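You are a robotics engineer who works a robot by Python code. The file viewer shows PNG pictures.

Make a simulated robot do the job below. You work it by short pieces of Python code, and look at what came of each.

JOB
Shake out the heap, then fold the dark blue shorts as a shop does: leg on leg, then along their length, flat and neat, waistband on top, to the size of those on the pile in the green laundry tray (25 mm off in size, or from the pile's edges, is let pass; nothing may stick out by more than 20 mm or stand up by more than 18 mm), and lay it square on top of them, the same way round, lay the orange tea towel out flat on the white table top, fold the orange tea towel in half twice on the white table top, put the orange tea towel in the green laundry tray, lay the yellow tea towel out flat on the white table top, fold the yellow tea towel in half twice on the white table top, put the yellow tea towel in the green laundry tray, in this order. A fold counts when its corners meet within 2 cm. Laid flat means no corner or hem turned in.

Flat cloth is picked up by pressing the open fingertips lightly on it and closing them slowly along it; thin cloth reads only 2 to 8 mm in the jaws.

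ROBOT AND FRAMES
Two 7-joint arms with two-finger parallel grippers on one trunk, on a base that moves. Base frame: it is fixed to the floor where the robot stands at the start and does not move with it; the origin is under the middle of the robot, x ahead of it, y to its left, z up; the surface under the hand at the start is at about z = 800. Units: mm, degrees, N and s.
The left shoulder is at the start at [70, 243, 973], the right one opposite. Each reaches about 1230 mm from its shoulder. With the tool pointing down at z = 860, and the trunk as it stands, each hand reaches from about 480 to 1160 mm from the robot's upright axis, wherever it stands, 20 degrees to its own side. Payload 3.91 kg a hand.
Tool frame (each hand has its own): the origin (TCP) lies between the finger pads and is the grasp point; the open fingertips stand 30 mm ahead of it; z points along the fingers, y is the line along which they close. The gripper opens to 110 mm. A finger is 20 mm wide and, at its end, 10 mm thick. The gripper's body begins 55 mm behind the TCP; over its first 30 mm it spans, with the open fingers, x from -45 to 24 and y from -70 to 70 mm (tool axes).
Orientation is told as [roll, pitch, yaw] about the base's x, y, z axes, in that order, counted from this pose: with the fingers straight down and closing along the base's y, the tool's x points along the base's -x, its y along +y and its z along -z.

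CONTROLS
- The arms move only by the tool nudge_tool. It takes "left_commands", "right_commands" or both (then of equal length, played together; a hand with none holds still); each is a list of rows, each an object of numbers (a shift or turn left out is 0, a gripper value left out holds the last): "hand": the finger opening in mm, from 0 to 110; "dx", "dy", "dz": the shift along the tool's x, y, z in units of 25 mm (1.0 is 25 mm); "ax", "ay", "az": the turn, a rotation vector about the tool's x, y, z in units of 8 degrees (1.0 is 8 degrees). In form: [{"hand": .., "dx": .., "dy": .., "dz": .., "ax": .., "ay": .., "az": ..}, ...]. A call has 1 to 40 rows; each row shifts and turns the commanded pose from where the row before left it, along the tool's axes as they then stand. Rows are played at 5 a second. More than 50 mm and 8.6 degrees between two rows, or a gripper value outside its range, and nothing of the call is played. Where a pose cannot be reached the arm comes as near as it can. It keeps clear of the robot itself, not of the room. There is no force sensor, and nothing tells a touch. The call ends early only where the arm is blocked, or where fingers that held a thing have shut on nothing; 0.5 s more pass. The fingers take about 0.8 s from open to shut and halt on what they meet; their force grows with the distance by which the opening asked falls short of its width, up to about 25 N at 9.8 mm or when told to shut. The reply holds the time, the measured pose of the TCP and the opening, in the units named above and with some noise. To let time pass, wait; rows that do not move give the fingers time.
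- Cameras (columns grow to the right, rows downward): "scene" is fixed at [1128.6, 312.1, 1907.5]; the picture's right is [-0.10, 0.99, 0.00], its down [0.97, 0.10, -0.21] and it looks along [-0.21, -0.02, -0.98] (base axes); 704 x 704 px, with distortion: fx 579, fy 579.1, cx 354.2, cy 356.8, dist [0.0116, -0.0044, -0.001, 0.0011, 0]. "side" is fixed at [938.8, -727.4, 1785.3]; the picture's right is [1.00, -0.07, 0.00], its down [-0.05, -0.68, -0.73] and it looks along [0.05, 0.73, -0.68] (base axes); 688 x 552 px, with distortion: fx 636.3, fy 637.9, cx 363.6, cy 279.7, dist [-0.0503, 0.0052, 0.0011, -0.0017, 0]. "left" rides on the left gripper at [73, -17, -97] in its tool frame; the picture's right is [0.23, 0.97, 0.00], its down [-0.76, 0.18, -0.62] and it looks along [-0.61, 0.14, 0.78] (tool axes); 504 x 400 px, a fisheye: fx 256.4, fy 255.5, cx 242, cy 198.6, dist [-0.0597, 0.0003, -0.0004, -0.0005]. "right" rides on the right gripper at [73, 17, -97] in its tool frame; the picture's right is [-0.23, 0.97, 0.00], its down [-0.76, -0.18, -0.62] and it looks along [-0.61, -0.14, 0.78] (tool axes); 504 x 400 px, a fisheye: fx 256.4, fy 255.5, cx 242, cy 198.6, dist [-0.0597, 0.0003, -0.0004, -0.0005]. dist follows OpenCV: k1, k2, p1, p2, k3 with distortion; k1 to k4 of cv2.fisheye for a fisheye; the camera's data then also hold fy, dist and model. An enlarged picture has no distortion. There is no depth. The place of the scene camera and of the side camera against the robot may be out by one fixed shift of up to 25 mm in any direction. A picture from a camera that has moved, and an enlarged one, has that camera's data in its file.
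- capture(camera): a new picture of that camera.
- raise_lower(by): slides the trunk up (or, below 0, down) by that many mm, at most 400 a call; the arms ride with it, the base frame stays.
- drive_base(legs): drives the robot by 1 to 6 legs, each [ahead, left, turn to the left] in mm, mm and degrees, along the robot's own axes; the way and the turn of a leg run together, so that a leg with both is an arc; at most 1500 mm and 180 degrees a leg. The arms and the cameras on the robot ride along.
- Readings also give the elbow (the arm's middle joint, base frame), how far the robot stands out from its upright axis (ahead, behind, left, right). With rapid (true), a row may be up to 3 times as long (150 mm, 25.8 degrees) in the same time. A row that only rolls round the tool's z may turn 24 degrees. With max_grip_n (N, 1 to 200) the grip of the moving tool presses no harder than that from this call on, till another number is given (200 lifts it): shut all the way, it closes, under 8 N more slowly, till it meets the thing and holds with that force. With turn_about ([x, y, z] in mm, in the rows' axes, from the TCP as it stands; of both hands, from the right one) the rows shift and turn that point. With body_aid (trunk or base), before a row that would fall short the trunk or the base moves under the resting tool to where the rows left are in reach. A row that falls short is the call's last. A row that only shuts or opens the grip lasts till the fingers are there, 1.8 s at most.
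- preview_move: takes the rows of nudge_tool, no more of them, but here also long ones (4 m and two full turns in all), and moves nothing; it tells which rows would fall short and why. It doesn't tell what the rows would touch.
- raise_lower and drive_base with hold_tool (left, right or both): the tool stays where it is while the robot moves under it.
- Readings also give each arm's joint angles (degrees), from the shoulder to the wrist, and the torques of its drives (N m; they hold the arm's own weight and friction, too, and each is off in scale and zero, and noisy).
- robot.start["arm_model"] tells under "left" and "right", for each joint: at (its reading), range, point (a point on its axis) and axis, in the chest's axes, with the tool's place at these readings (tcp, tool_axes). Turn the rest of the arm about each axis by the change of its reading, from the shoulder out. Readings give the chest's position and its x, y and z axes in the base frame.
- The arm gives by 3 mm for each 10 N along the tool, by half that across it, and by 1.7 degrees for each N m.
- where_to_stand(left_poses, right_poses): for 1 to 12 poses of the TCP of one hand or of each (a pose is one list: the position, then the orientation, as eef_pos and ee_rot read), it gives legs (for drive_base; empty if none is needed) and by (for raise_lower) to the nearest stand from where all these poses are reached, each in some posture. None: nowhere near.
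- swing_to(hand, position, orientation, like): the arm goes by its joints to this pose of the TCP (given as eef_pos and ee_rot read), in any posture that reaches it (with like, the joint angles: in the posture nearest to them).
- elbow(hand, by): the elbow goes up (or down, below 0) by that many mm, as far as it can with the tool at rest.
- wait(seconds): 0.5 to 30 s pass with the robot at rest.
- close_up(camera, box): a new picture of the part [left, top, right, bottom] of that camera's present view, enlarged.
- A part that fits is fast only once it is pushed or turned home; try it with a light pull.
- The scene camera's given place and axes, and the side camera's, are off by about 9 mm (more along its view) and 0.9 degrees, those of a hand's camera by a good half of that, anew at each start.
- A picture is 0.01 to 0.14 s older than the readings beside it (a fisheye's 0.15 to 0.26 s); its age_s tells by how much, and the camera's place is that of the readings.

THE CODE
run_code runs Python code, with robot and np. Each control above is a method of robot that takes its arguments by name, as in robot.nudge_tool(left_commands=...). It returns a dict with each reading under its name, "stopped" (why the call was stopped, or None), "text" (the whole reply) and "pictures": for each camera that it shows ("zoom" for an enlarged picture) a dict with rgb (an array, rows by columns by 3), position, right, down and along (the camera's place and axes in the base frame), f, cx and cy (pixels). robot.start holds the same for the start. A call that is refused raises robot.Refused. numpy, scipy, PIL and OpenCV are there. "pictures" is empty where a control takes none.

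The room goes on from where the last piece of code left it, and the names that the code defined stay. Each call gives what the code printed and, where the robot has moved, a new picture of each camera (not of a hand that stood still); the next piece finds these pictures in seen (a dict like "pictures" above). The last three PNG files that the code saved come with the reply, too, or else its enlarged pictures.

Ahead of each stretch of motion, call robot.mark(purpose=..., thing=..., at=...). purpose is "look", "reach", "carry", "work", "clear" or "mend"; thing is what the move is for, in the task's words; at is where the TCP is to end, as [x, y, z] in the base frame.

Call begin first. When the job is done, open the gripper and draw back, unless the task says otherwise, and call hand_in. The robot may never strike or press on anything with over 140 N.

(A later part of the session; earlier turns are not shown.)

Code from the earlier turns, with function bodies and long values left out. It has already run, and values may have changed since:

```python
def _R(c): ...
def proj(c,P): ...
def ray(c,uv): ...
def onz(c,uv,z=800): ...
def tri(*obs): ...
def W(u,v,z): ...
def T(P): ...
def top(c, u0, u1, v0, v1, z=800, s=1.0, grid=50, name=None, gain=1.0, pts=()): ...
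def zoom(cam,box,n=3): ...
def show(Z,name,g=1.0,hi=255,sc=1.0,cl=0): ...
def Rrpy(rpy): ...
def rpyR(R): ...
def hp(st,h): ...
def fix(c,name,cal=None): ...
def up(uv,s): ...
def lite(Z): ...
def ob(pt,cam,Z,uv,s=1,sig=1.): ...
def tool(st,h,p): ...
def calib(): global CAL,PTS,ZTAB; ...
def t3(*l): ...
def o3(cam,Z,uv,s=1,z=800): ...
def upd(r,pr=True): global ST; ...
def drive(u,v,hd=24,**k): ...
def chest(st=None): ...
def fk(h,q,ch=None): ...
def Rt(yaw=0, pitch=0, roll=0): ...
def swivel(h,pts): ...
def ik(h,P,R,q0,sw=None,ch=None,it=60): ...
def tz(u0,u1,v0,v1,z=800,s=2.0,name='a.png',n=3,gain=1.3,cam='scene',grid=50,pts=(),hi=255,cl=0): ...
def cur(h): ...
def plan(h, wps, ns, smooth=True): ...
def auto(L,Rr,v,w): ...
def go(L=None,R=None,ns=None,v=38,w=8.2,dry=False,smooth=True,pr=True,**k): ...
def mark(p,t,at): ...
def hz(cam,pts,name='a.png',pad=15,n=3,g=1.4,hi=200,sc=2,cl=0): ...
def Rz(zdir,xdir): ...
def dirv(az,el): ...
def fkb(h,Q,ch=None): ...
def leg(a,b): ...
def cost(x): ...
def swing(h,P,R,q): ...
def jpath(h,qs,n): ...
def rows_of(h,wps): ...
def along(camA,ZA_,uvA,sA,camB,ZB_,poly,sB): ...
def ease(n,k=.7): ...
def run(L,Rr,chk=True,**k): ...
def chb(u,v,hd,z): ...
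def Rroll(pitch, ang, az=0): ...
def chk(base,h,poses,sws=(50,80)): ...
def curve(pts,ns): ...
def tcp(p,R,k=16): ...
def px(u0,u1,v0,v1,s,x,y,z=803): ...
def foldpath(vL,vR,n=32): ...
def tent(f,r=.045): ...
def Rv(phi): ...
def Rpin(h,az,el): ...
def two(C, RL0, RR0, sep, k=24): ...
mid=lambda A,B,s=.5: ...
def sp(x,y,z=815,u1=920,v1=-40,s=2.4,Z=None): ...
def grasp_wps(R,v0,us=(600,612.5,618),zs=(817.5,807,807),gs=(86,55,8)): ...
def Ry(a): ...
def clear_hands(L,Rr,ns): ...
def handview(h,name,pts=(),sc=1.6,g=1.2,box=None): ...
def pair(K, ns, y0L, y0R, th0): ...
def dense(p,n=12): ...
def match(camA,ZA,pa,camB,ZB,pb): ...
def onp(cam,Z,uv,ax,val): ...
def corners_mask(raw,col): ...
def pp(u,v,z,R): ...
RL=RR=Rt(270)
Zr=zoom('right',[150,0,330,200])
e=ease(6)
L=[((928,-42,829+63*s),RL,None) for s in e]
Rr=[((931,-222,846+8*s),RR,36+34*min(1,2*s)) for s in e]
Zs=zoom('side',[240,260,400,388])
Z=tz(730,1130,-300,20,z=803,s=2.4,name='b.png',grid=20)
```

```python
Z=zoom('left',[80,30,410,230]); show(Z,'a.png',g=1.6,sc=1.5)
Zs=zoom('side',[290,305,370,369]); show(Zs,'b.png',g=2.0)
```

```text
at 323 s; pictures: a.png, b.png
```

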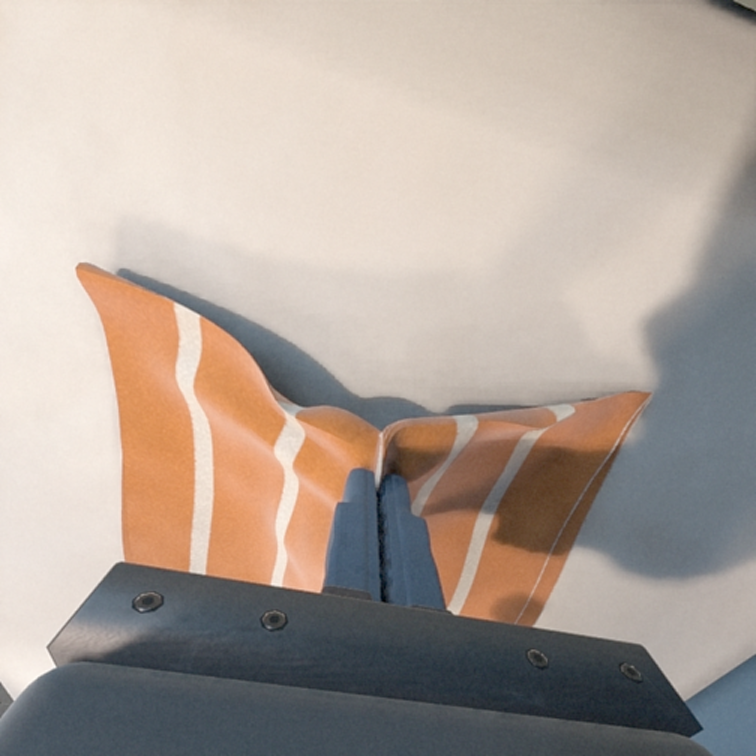

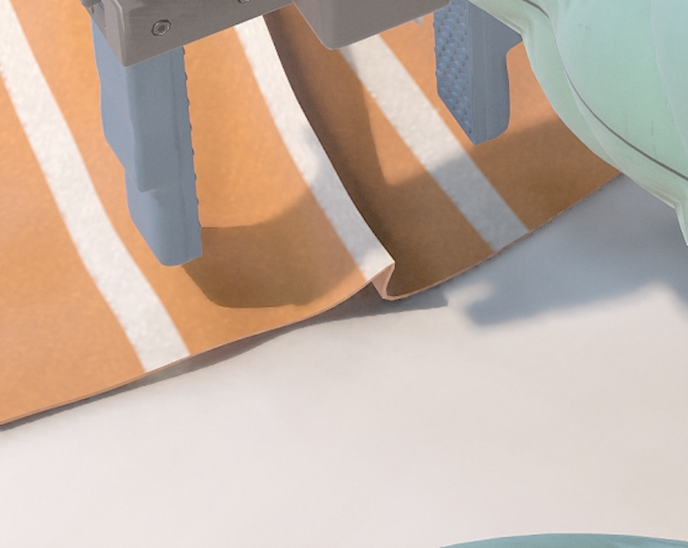

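```python
mark('mend','orange tea towel',(785,-188,831))
R1=Rt(270,-2)
Rr=[((900,-222,868),Rt(270,-1),60),((815,-194,858),R1,50),((799,-188,838),R1,50),((799,-188,831.6),R1,None),((786.5,-188,831.6),R1,None)]
L=[(None,None,None)]*5; ns=[2,3,2,1,3]
print(clear_hands(L,Rr,ns))
r=go(None,Rr,ns=ns)
Zs=zoom('side',[220,290,340,386]); show(Zs,'c.png',g=1.5)
Z=tz(730,1130,-300,20,z=803,s=2.4,name='b.png',grid=20)
```

```text
[30 30 19 13 17 23 27 29 30 34 39]
left [926.5 -41.8 892.6] rpy(table) [  0.   -0.2 -89.9] gap 2.2 q [  92   59 -110  116  -98   72  148] elb [ 634.  339. 1245.]
right [ 785.2 -187.6  833.3] rpy(table) [ -1.7  -0.2 -89.9] gap 50.0 q [  83   11 -108  111 -103   74   12] elb [ 849. -665. 1174.]
base [ 252. -346.] 23.2 chest z 1249.2 t 326.0
at 326 s; pictures: scene, right, side, c.png, b.png
```

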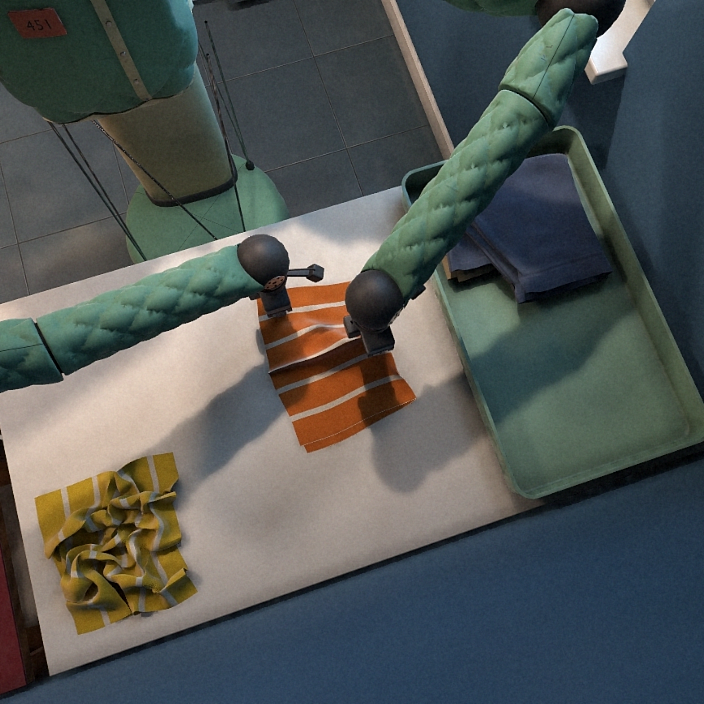

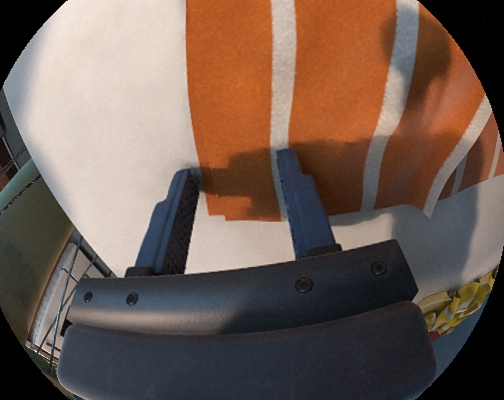

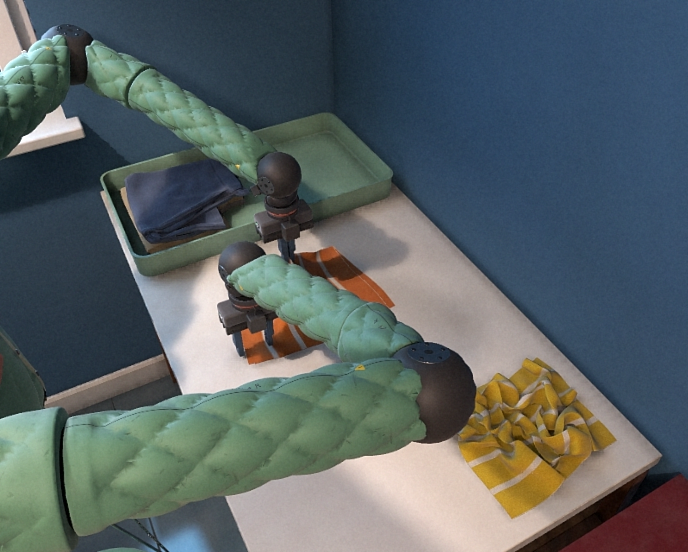

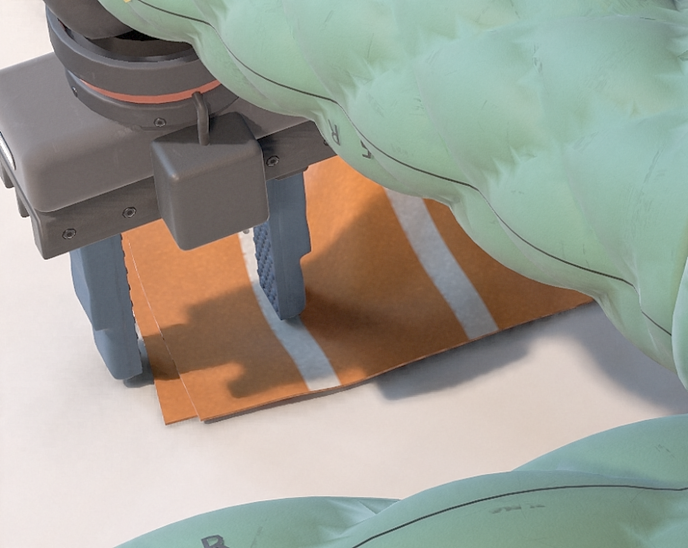

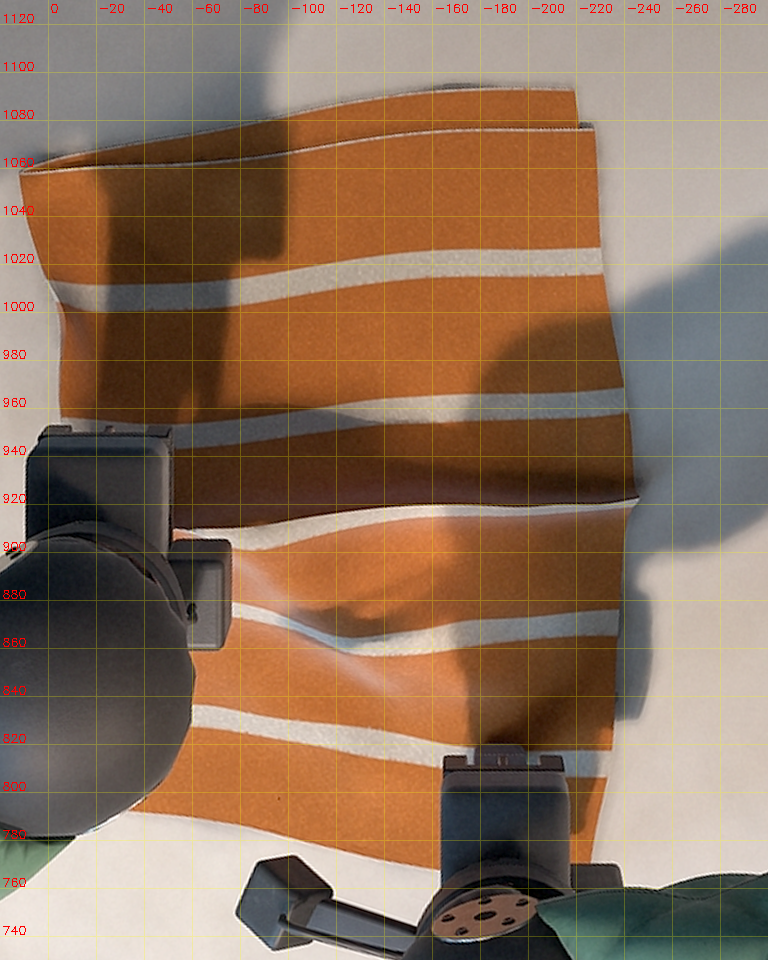

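```python
mark('mend','orange tea towel',(926,-205,831))
Rr=[((800,-198,862),Rt(270,-1),50),((880,-212,872),RR,48),((924,-207,858),RR,46),((926.5,-205,836),RR,46),((926.5,-205,830.2),RR,None)]
L=[(None,None,None)]*5; ns=[2,3,2,2,1]
print(clear_hands(L,Rr,ns)); go(None,Rr,ns=ns,dry=True)
r=go(None,Rr,ns=ns)
r=go(None,[(None,None,92)],ns=[6])
Zs=zoom('side',[265,290,385,386]); show(Zs,'c.png',g=1.5)
Z=tz(730,1130,-300,20,z=803,s=2.4,name='b.png',grid=20)
```

```text
[36 32 24 16 16 21 14 13 15 17]
rows [2, 3, 2, 2, 1] max step 31.6
every row is in reach
left [926.  -42.3 892.7] rpy(table) [  0.   -0.1 -89.9] gap 2.2 q [  91   59 -110  116  -98   72  148] elb [ 634.  338. 1246.]
right [ 925.7 -204.6  832.7] rpy(table) [ -0.1  -0.2 -90. ] gap 44.0 q [  84   12 -107   97  -99   73   -4] elb [ 848. -679. 1183.]
base [ 252. -346.] 23.2 chest z 1250.3 t 328.8
left [926.  -42.5 892.8] rpy(table) [  0.   -0.1 -89.9] gap 2.2 q [  91   59 -110  116  -98   72  148] elb [ 634.  338. 1246.]
right [ 925.6 -204.7  832.8] rpy(table) [ -0.1  -0.1 -89.9] gap 91.4 q [  84   12 -107   97  -99   73   -4] elb [ 848. -680. 1183.]
base [ 252. -346.] 23.2 chest z 1250.2 t 331.8
at 332 s; pictures: scene, right, side, c.png, b.png
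```

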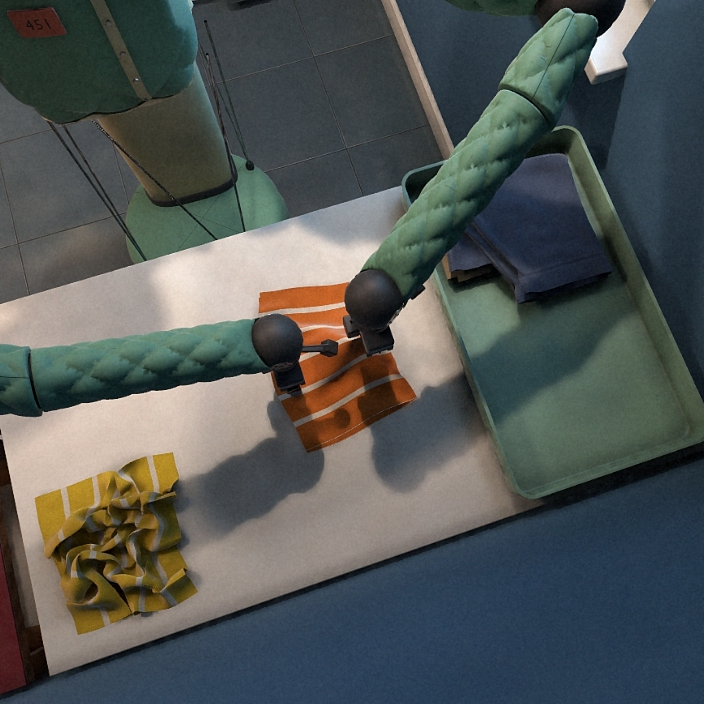

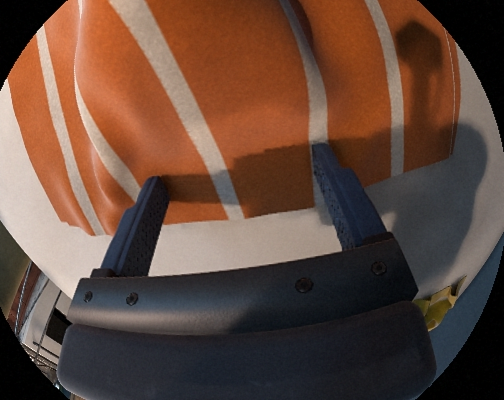

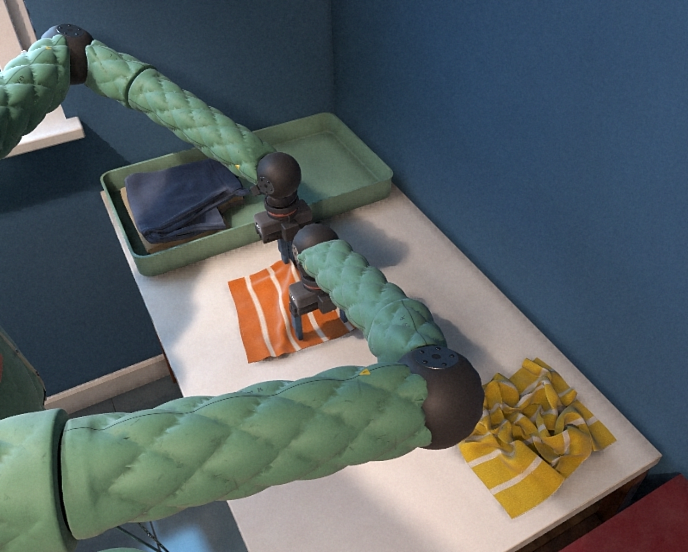

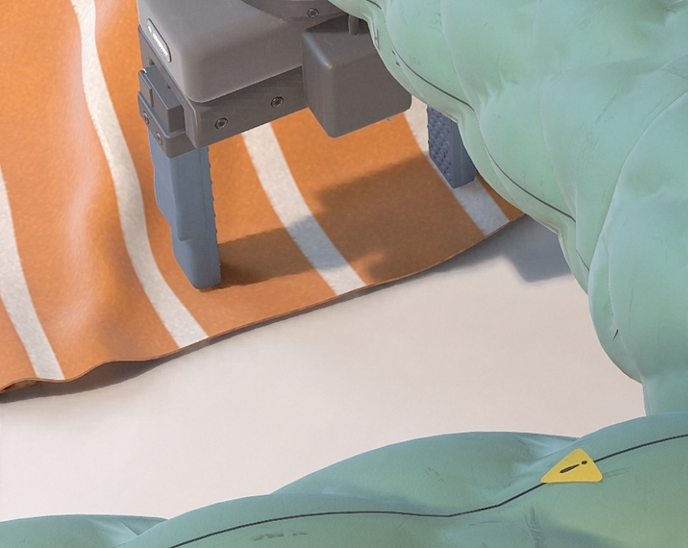

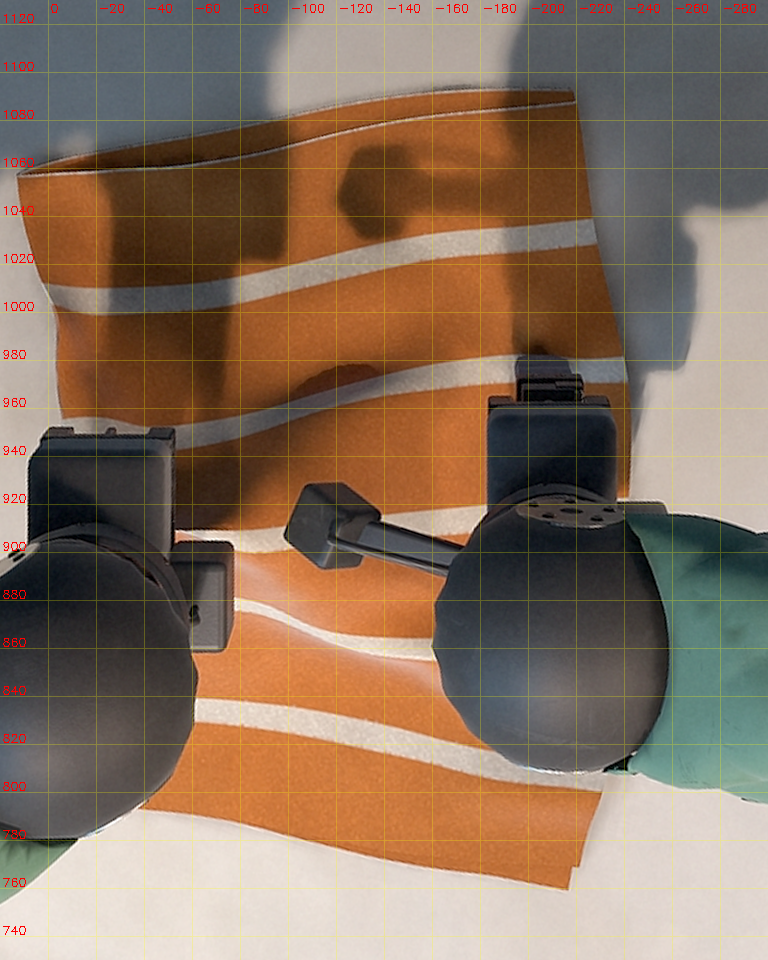

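```python
mark('work','orange tea towel',(926,-205,831))
r=go(None,[((926.5,-205,829.2),RR,88),(None,None,58)],ns=[1,7])
Zs=zoom('side',[265,290,385,386]); show(Zs,'c.png',g=1.8)
Z=tz(730,1130,-300,20,z=803,s=2.4,name='b.png',grid=20)
```

```text
left [926.  -42.4 892.9] rpy(table) [  0.   -0.1 -89.9] gap 2.2 q [  91   59 -110  116  -98   72  148] elb [ 634.  338. 1246.]
right [ 925.6 -204.3  832.6] rpy(table) [  0.   -0.2 -89.9] gap 56.2 q [  84   12 -107   97  -99   73   -4] elb [ 848. -679. 1183.]
base [ 252. -346.] 23.2 chest z 1250.3 t 334.6
at 335 s; pictures: scene, right, side, c.png, b.png
```

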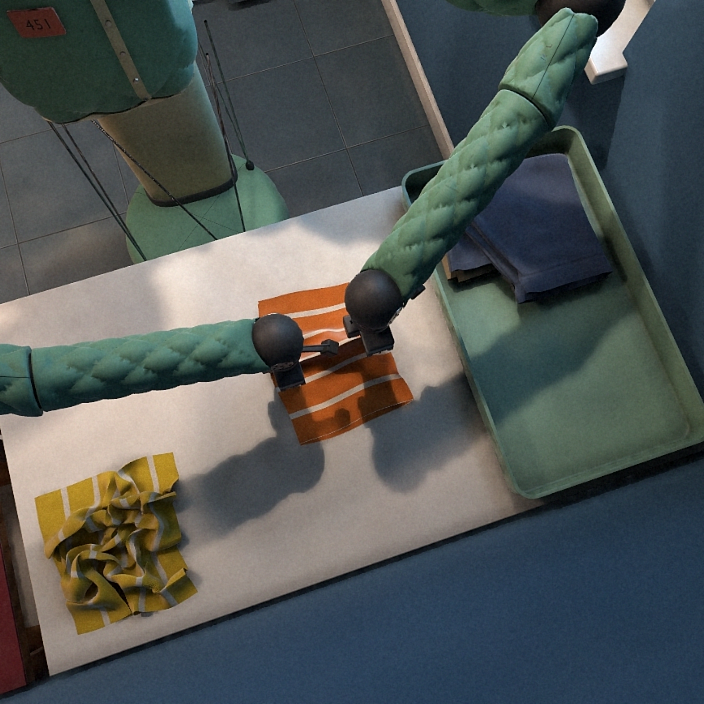

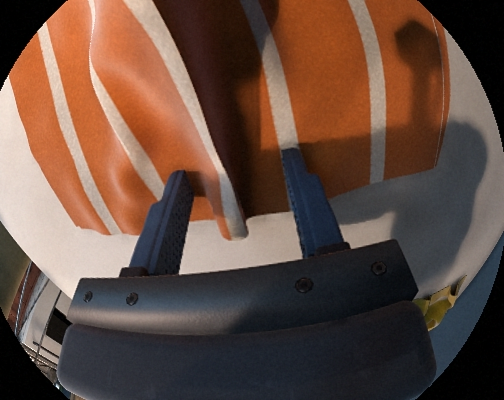

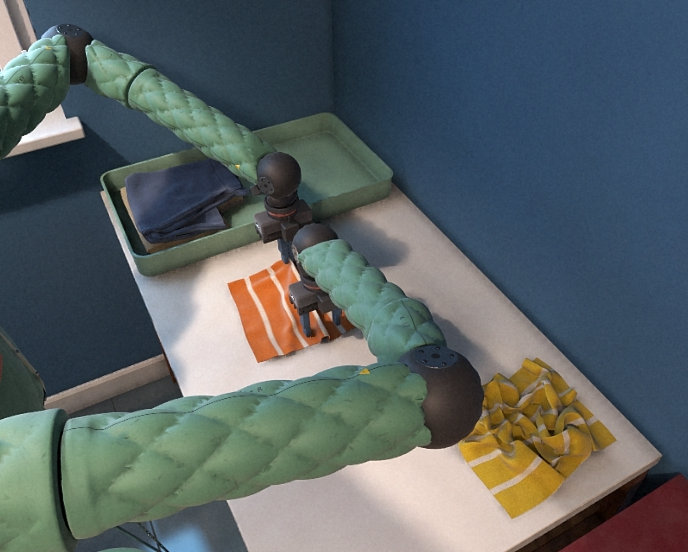

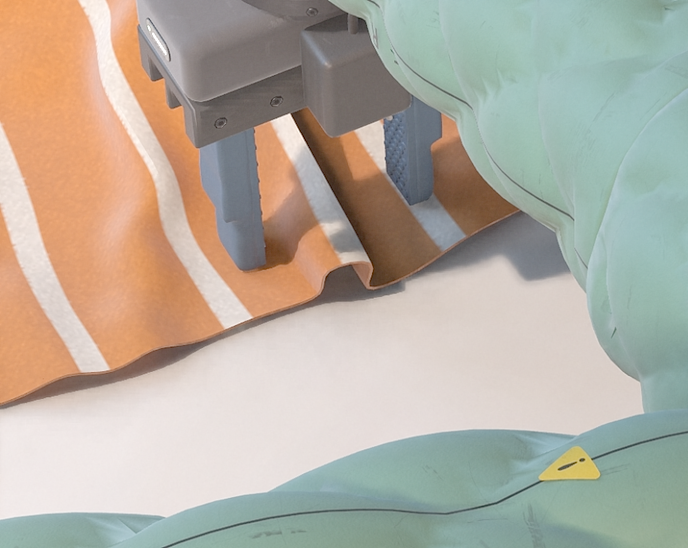

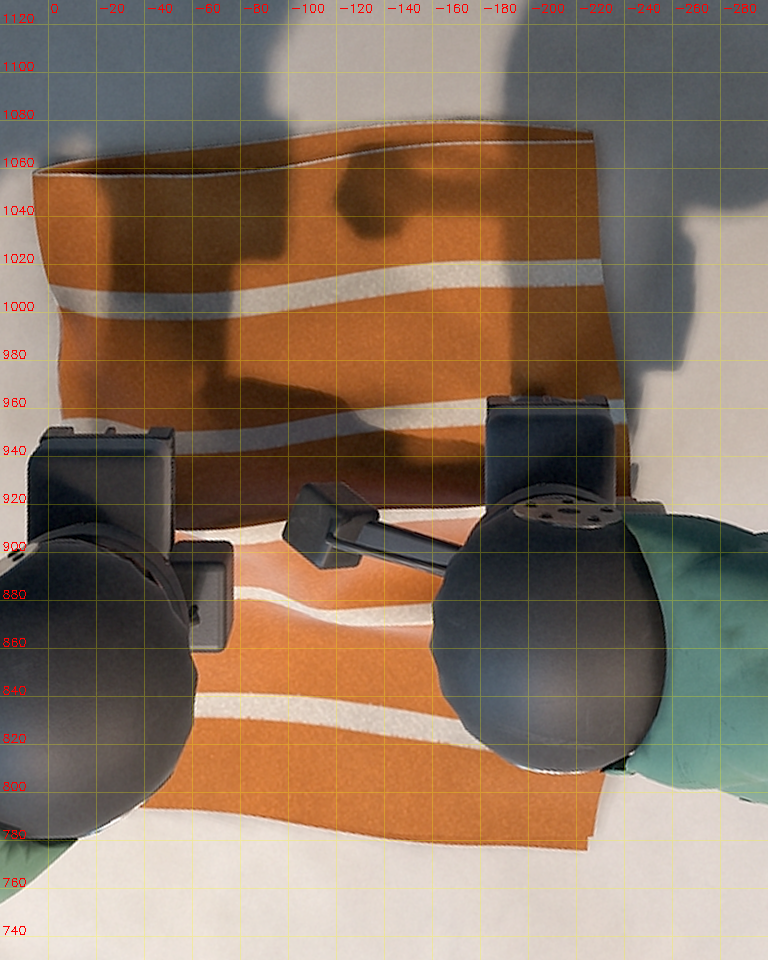

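```python
r=go(None,[(None,None,0)],ns=[9])
Zs=zoom('side',[265,290,385,386]); show(Zs,'c.png',g=1.8)
Z=tz(730,1130,-300,20,z=803,s=2.4,name='b.png',grid=20)
```

```text
left [926.  -42.4 893. ] rpy(table) [  0.   -0.1 -89.9] gap 2.2 q [  91   59 -110  116  -98   72  148] elb [ 634.  338. 1246.]
right [ 926.4 -204.6  832.9] rpy(table) [ -0.1  -0.2 -89.9] gap 4.8 q [  84   12 -107   97  -99   73   -4] elb [ 848. -679. 1183.]
base [ 252. -346.] 23.2 chest z 1250.3 t 338.4
at 338 s; pictures: scene, right, side, c.png, b.png
```

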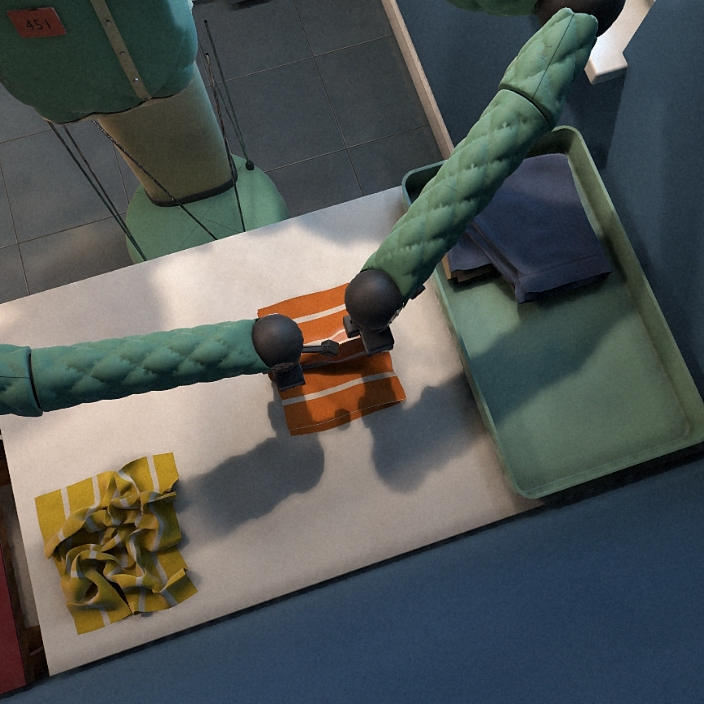

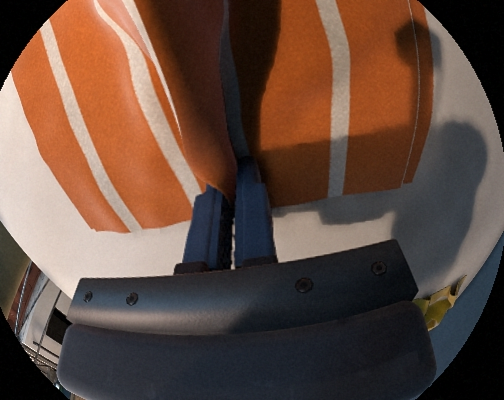

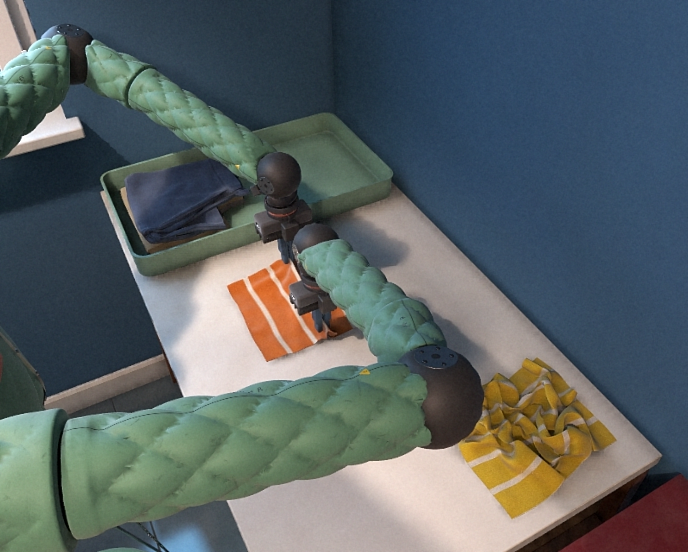

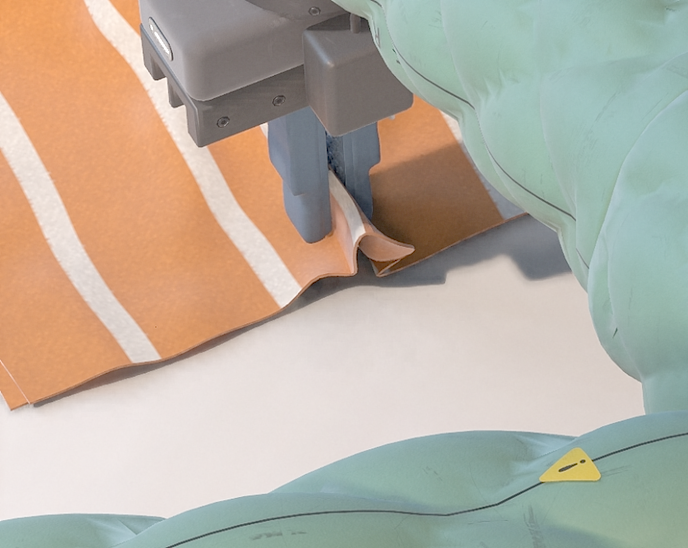

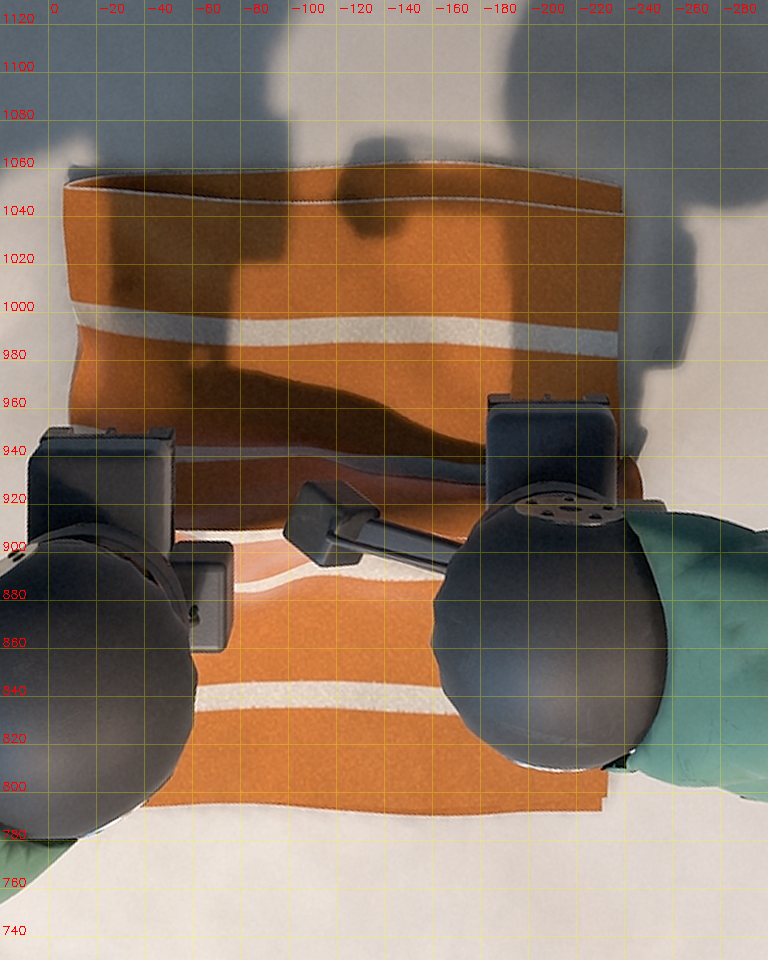

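```python
Zs=zoom('side',[305,305,361,350]); show(Zs,'a.png',g=2.0)
Zr=zoom('right',[120,30,340,250]); show(Zr,'b.png',g=2.0,sc=1.4)
Z=zoom('left',[80,30,410,230]); show(Z,'c.png',g=1.6,sc=1.3)
```

```text
at 338 s; pictures: a.png, b.png, c.png
```

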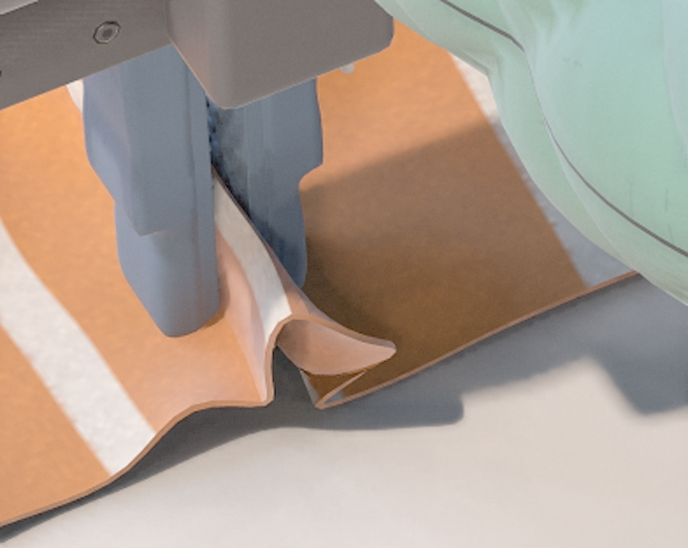

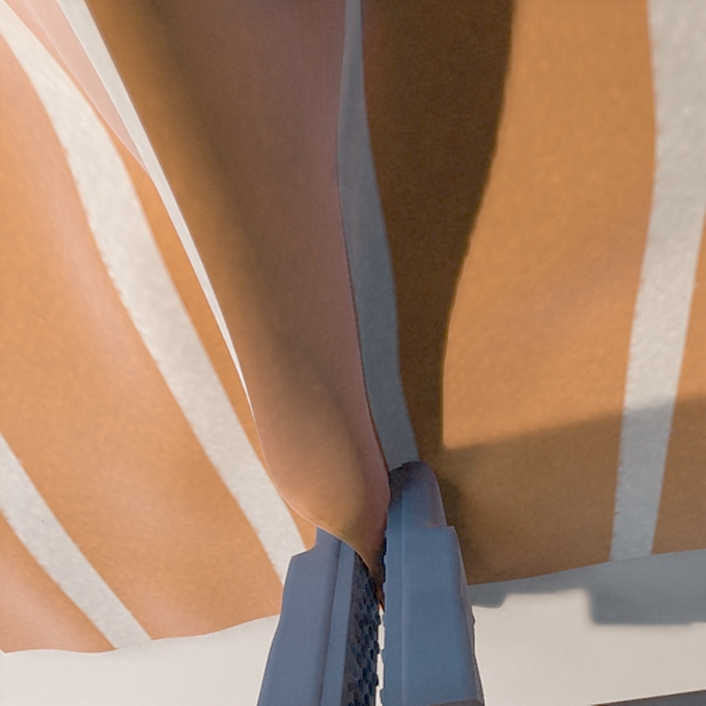

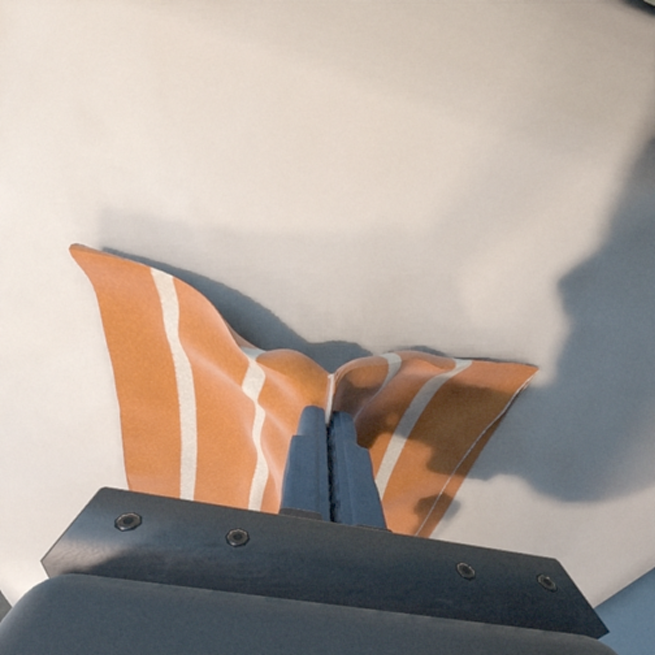

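```python
mark('mend','orange tea towel',(927,-205,831))
r=go(None,[((929,-205,830.2),RR,46),((929,-205,838),RR,None)],ns=[5,1])
Zs=zoom('side',[290,295,380,367]); show(Zs,'c.png',g=1.8)
Z=tz(730,1130,-300,20,z=803,s=2.4,name='b.png',grid=20)
```

```text
left [926.1 -42.2 892.9] rpy(table) [  0.   -0.1 -89.9] gap 2.2 q [  92   59 -110  116  -98   72  148] elb [ 633.  339. 1246.]
right [ 928.6 -204.8  838.8] rpy(table) [ -0.1   0.  -90. ] gap 45.9 q [  84   13 -106   97  -99   73   -4] elb [ 848. -681. 1186.]
base [ 252. -346.] 23.2 chest z 1250.1 t 341.6
at 342 s; pictures: scene, right, side, c.png, b.png
```

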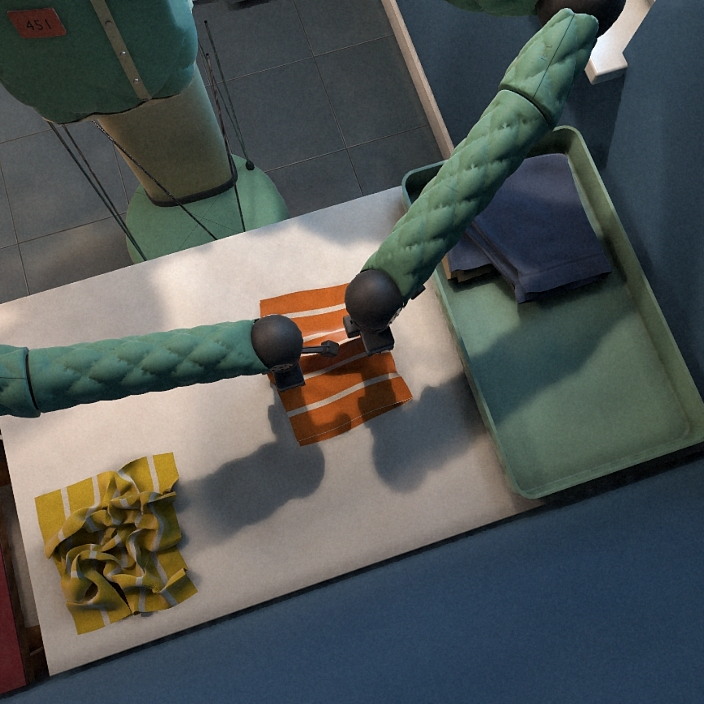

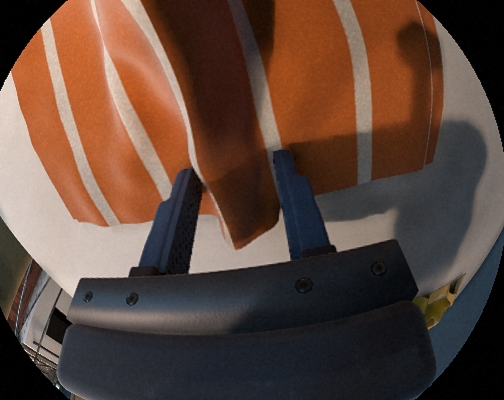

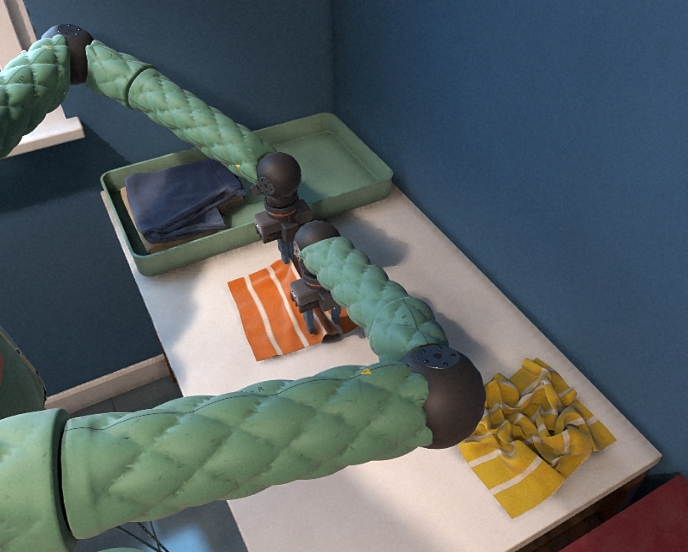

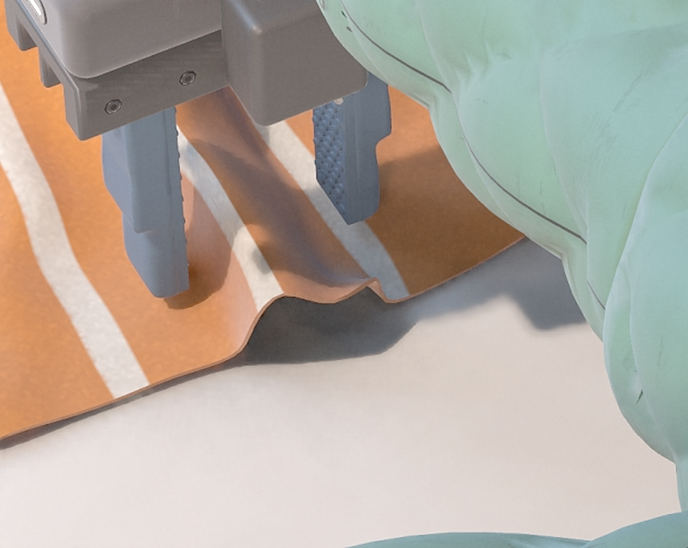

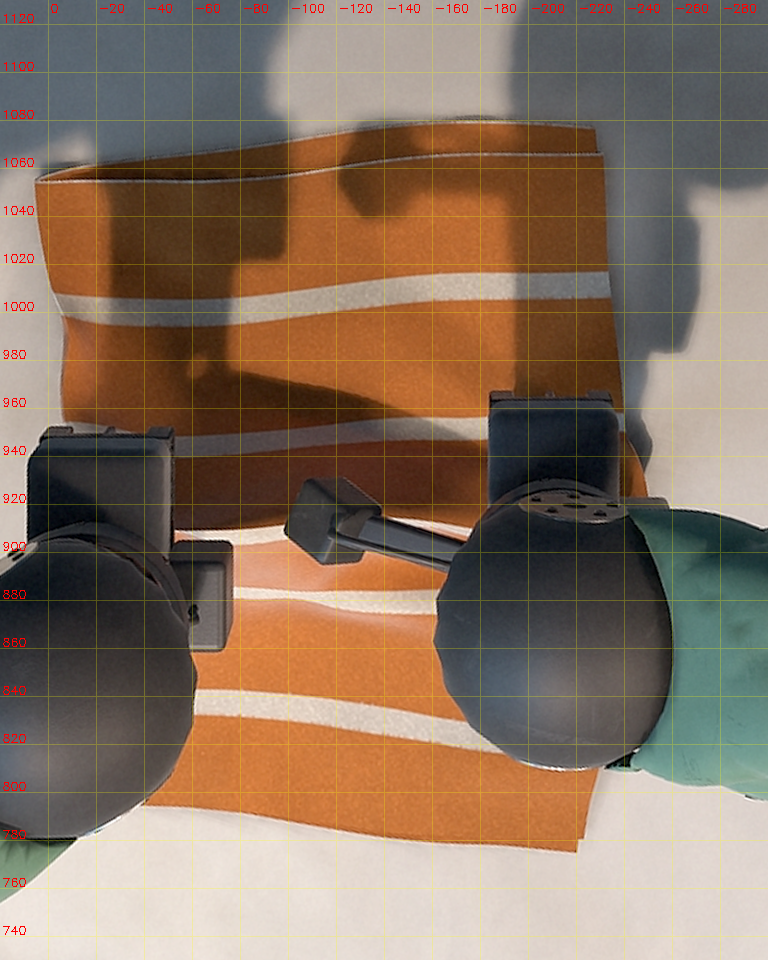

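```python
r=go(None,[((929,-205,829.8),RR,None),((930.5,-205,829.8),RR,94)],ns=[1,6])
Z=tz(730,1130,-300,20,z=803,s=2.4,name='a.png',grid=20)
r=go(None,[((930.5,-205,829.4),RR,62)],ns=[7])
Zs=zoom('side',[290,295,380,367]); show(Zs,'c.png',g=1.8)
Z=tz(730,1130,-300,20,z=803,s=2.4,name='b.png',grid=20)
```

```text
left [926.  -42.3 892.6] rpy(table) [  0.   -0.2 -89.9] gap 2.2 q [  91   59 -110  116  -98   72  148] elb [ 634.  338. 1246.]
right [ 929.1 -204.5  832.7] rpy(table) [  0.    0.  -89.9] gap 93.2 q [  84   12 -107   97  -99   73   -4] elb [ 848. -680. 1182.]
base [ 252. -346.] 23.2 chest z 1250.2 t 343.7
left [925.9 -42.  892.8] rpy(table) [  0.   -0.2 -89.9] gap 2.2 q [  91   59 -110  116  -98   72  148] elb [ 633.  339. 1246.]
right [ 929.4 -204.5  832.6] rpy(table) [  0.   -0.1 -89.8] gap 61.8 q [  84   12 -107   97  -99   73   -4] elb [ 848. -679. 1182.]
base [ 252. -346.] 23.2 chest z 1250.2 t 346.6
at 347 s; pictures: scene, right, side, a.png, c.png, b.png
```

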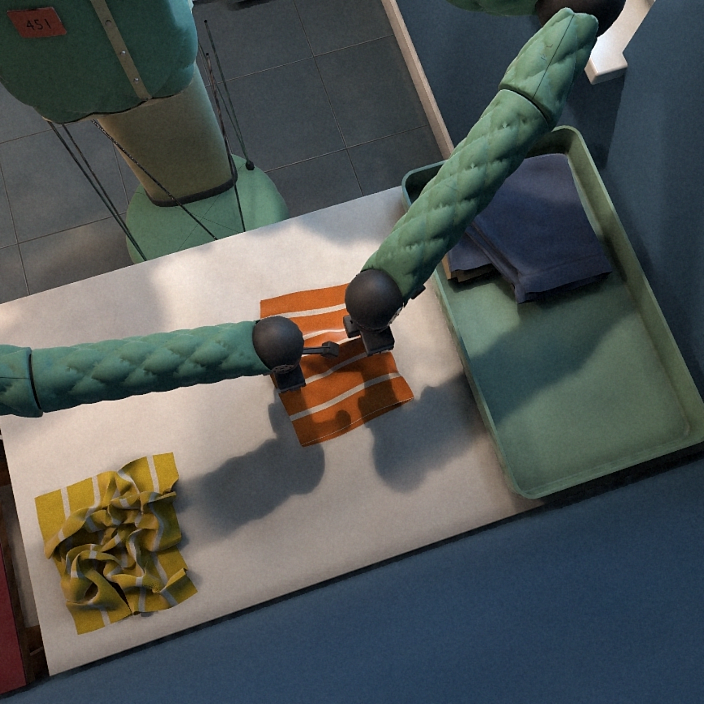

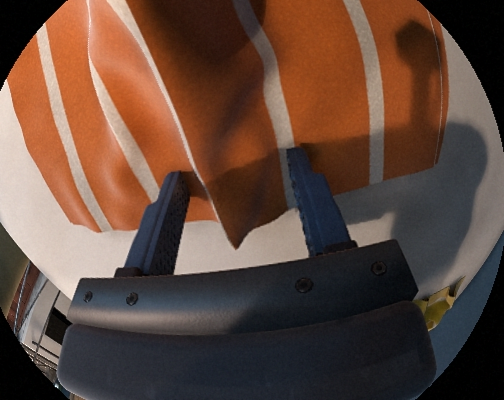

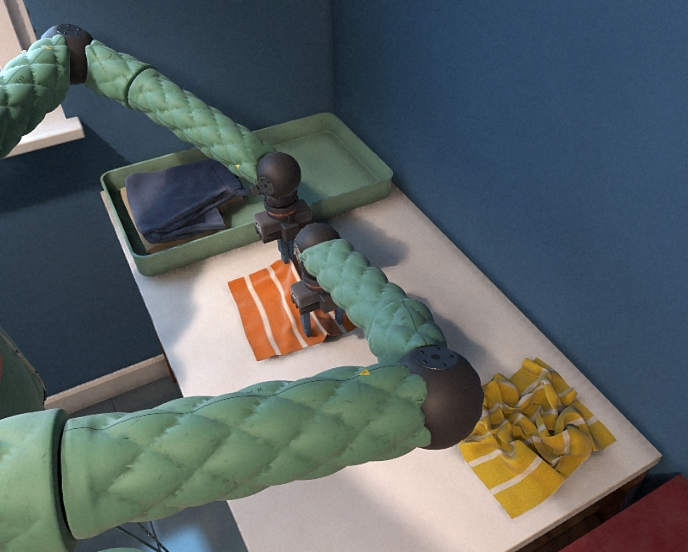

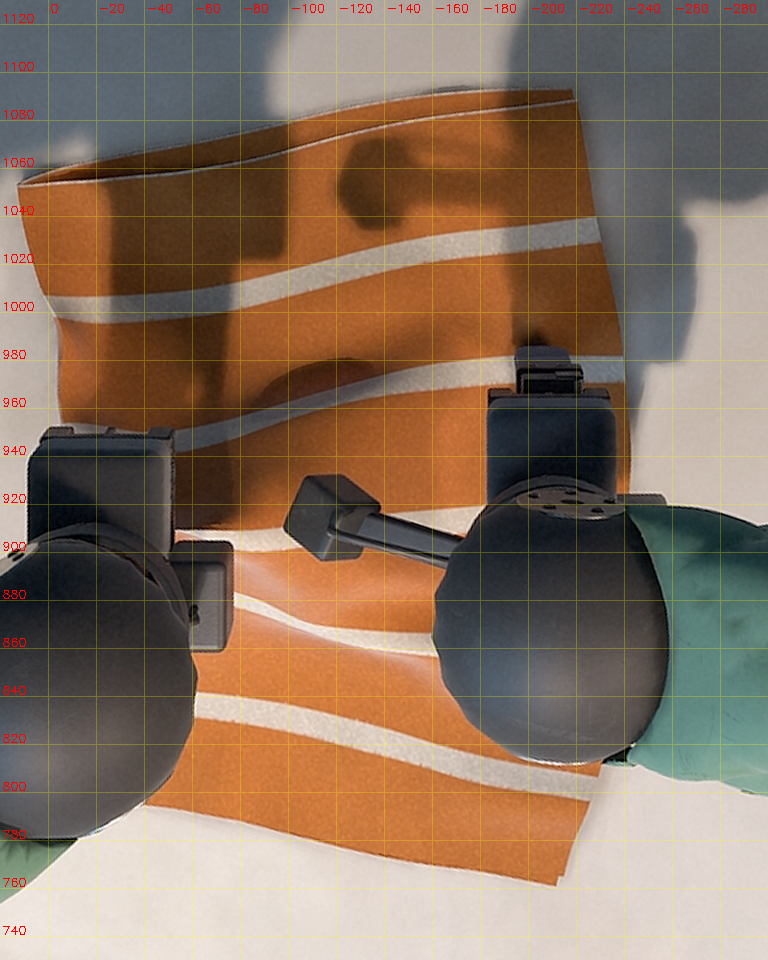

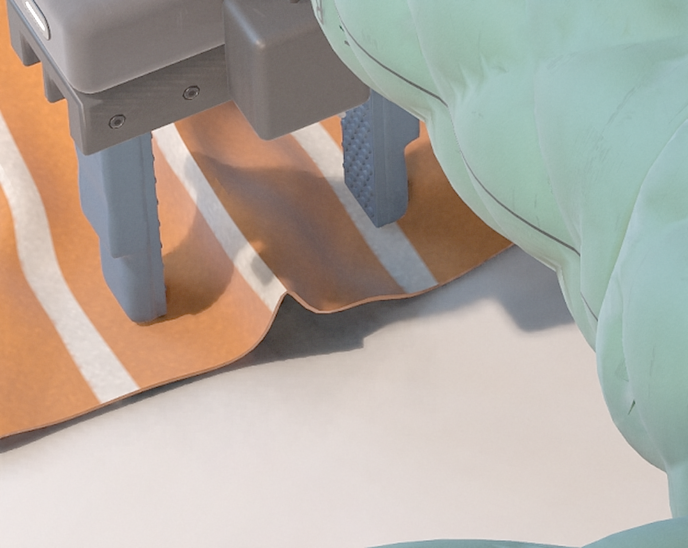

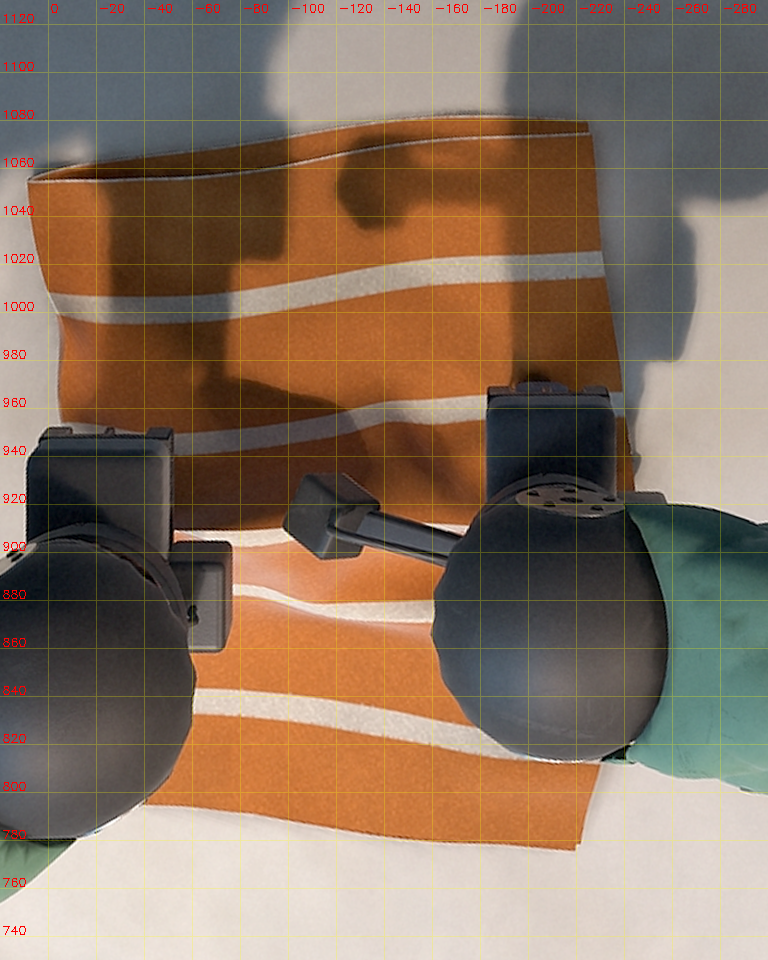

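```python
r=go(None,[((930.5,-205,829.8),RR,74),((929,-205,848),RR,70),((924.5,-205,848),RR,43),((924.5,-205,835),RR,None),((924.5,-205,829.8),RR,None)],ns=[2,2,3,1,1])
Zs=zoom('side',[290,295,380,367]); show(Zs,'a.png',g=1.8)
Z=tz(730,1130,-300,20,z=803,s=2.4,name='b.png',grid=20)
```

```text
left [925.7 -42.5 893. ] rpy(table) [  0.   -0.1 -89.9] gap 2.2 q [  92   59 -110  116  -98   72  148] elb [ 633.  339. 1246.]
right [ 923.6 -204.8  832.8] rpy(table) [ -0.1   0.  -90.1] gap 43.7 q [  84   13 -107   98  -99   73   -3] elb [ 847. -680. 1181.]
base [ 252. -346.] 23.2 chest z 1250.4 t 354.0
at 354 s; pictures: scene, right, side, a.png, b.png
```

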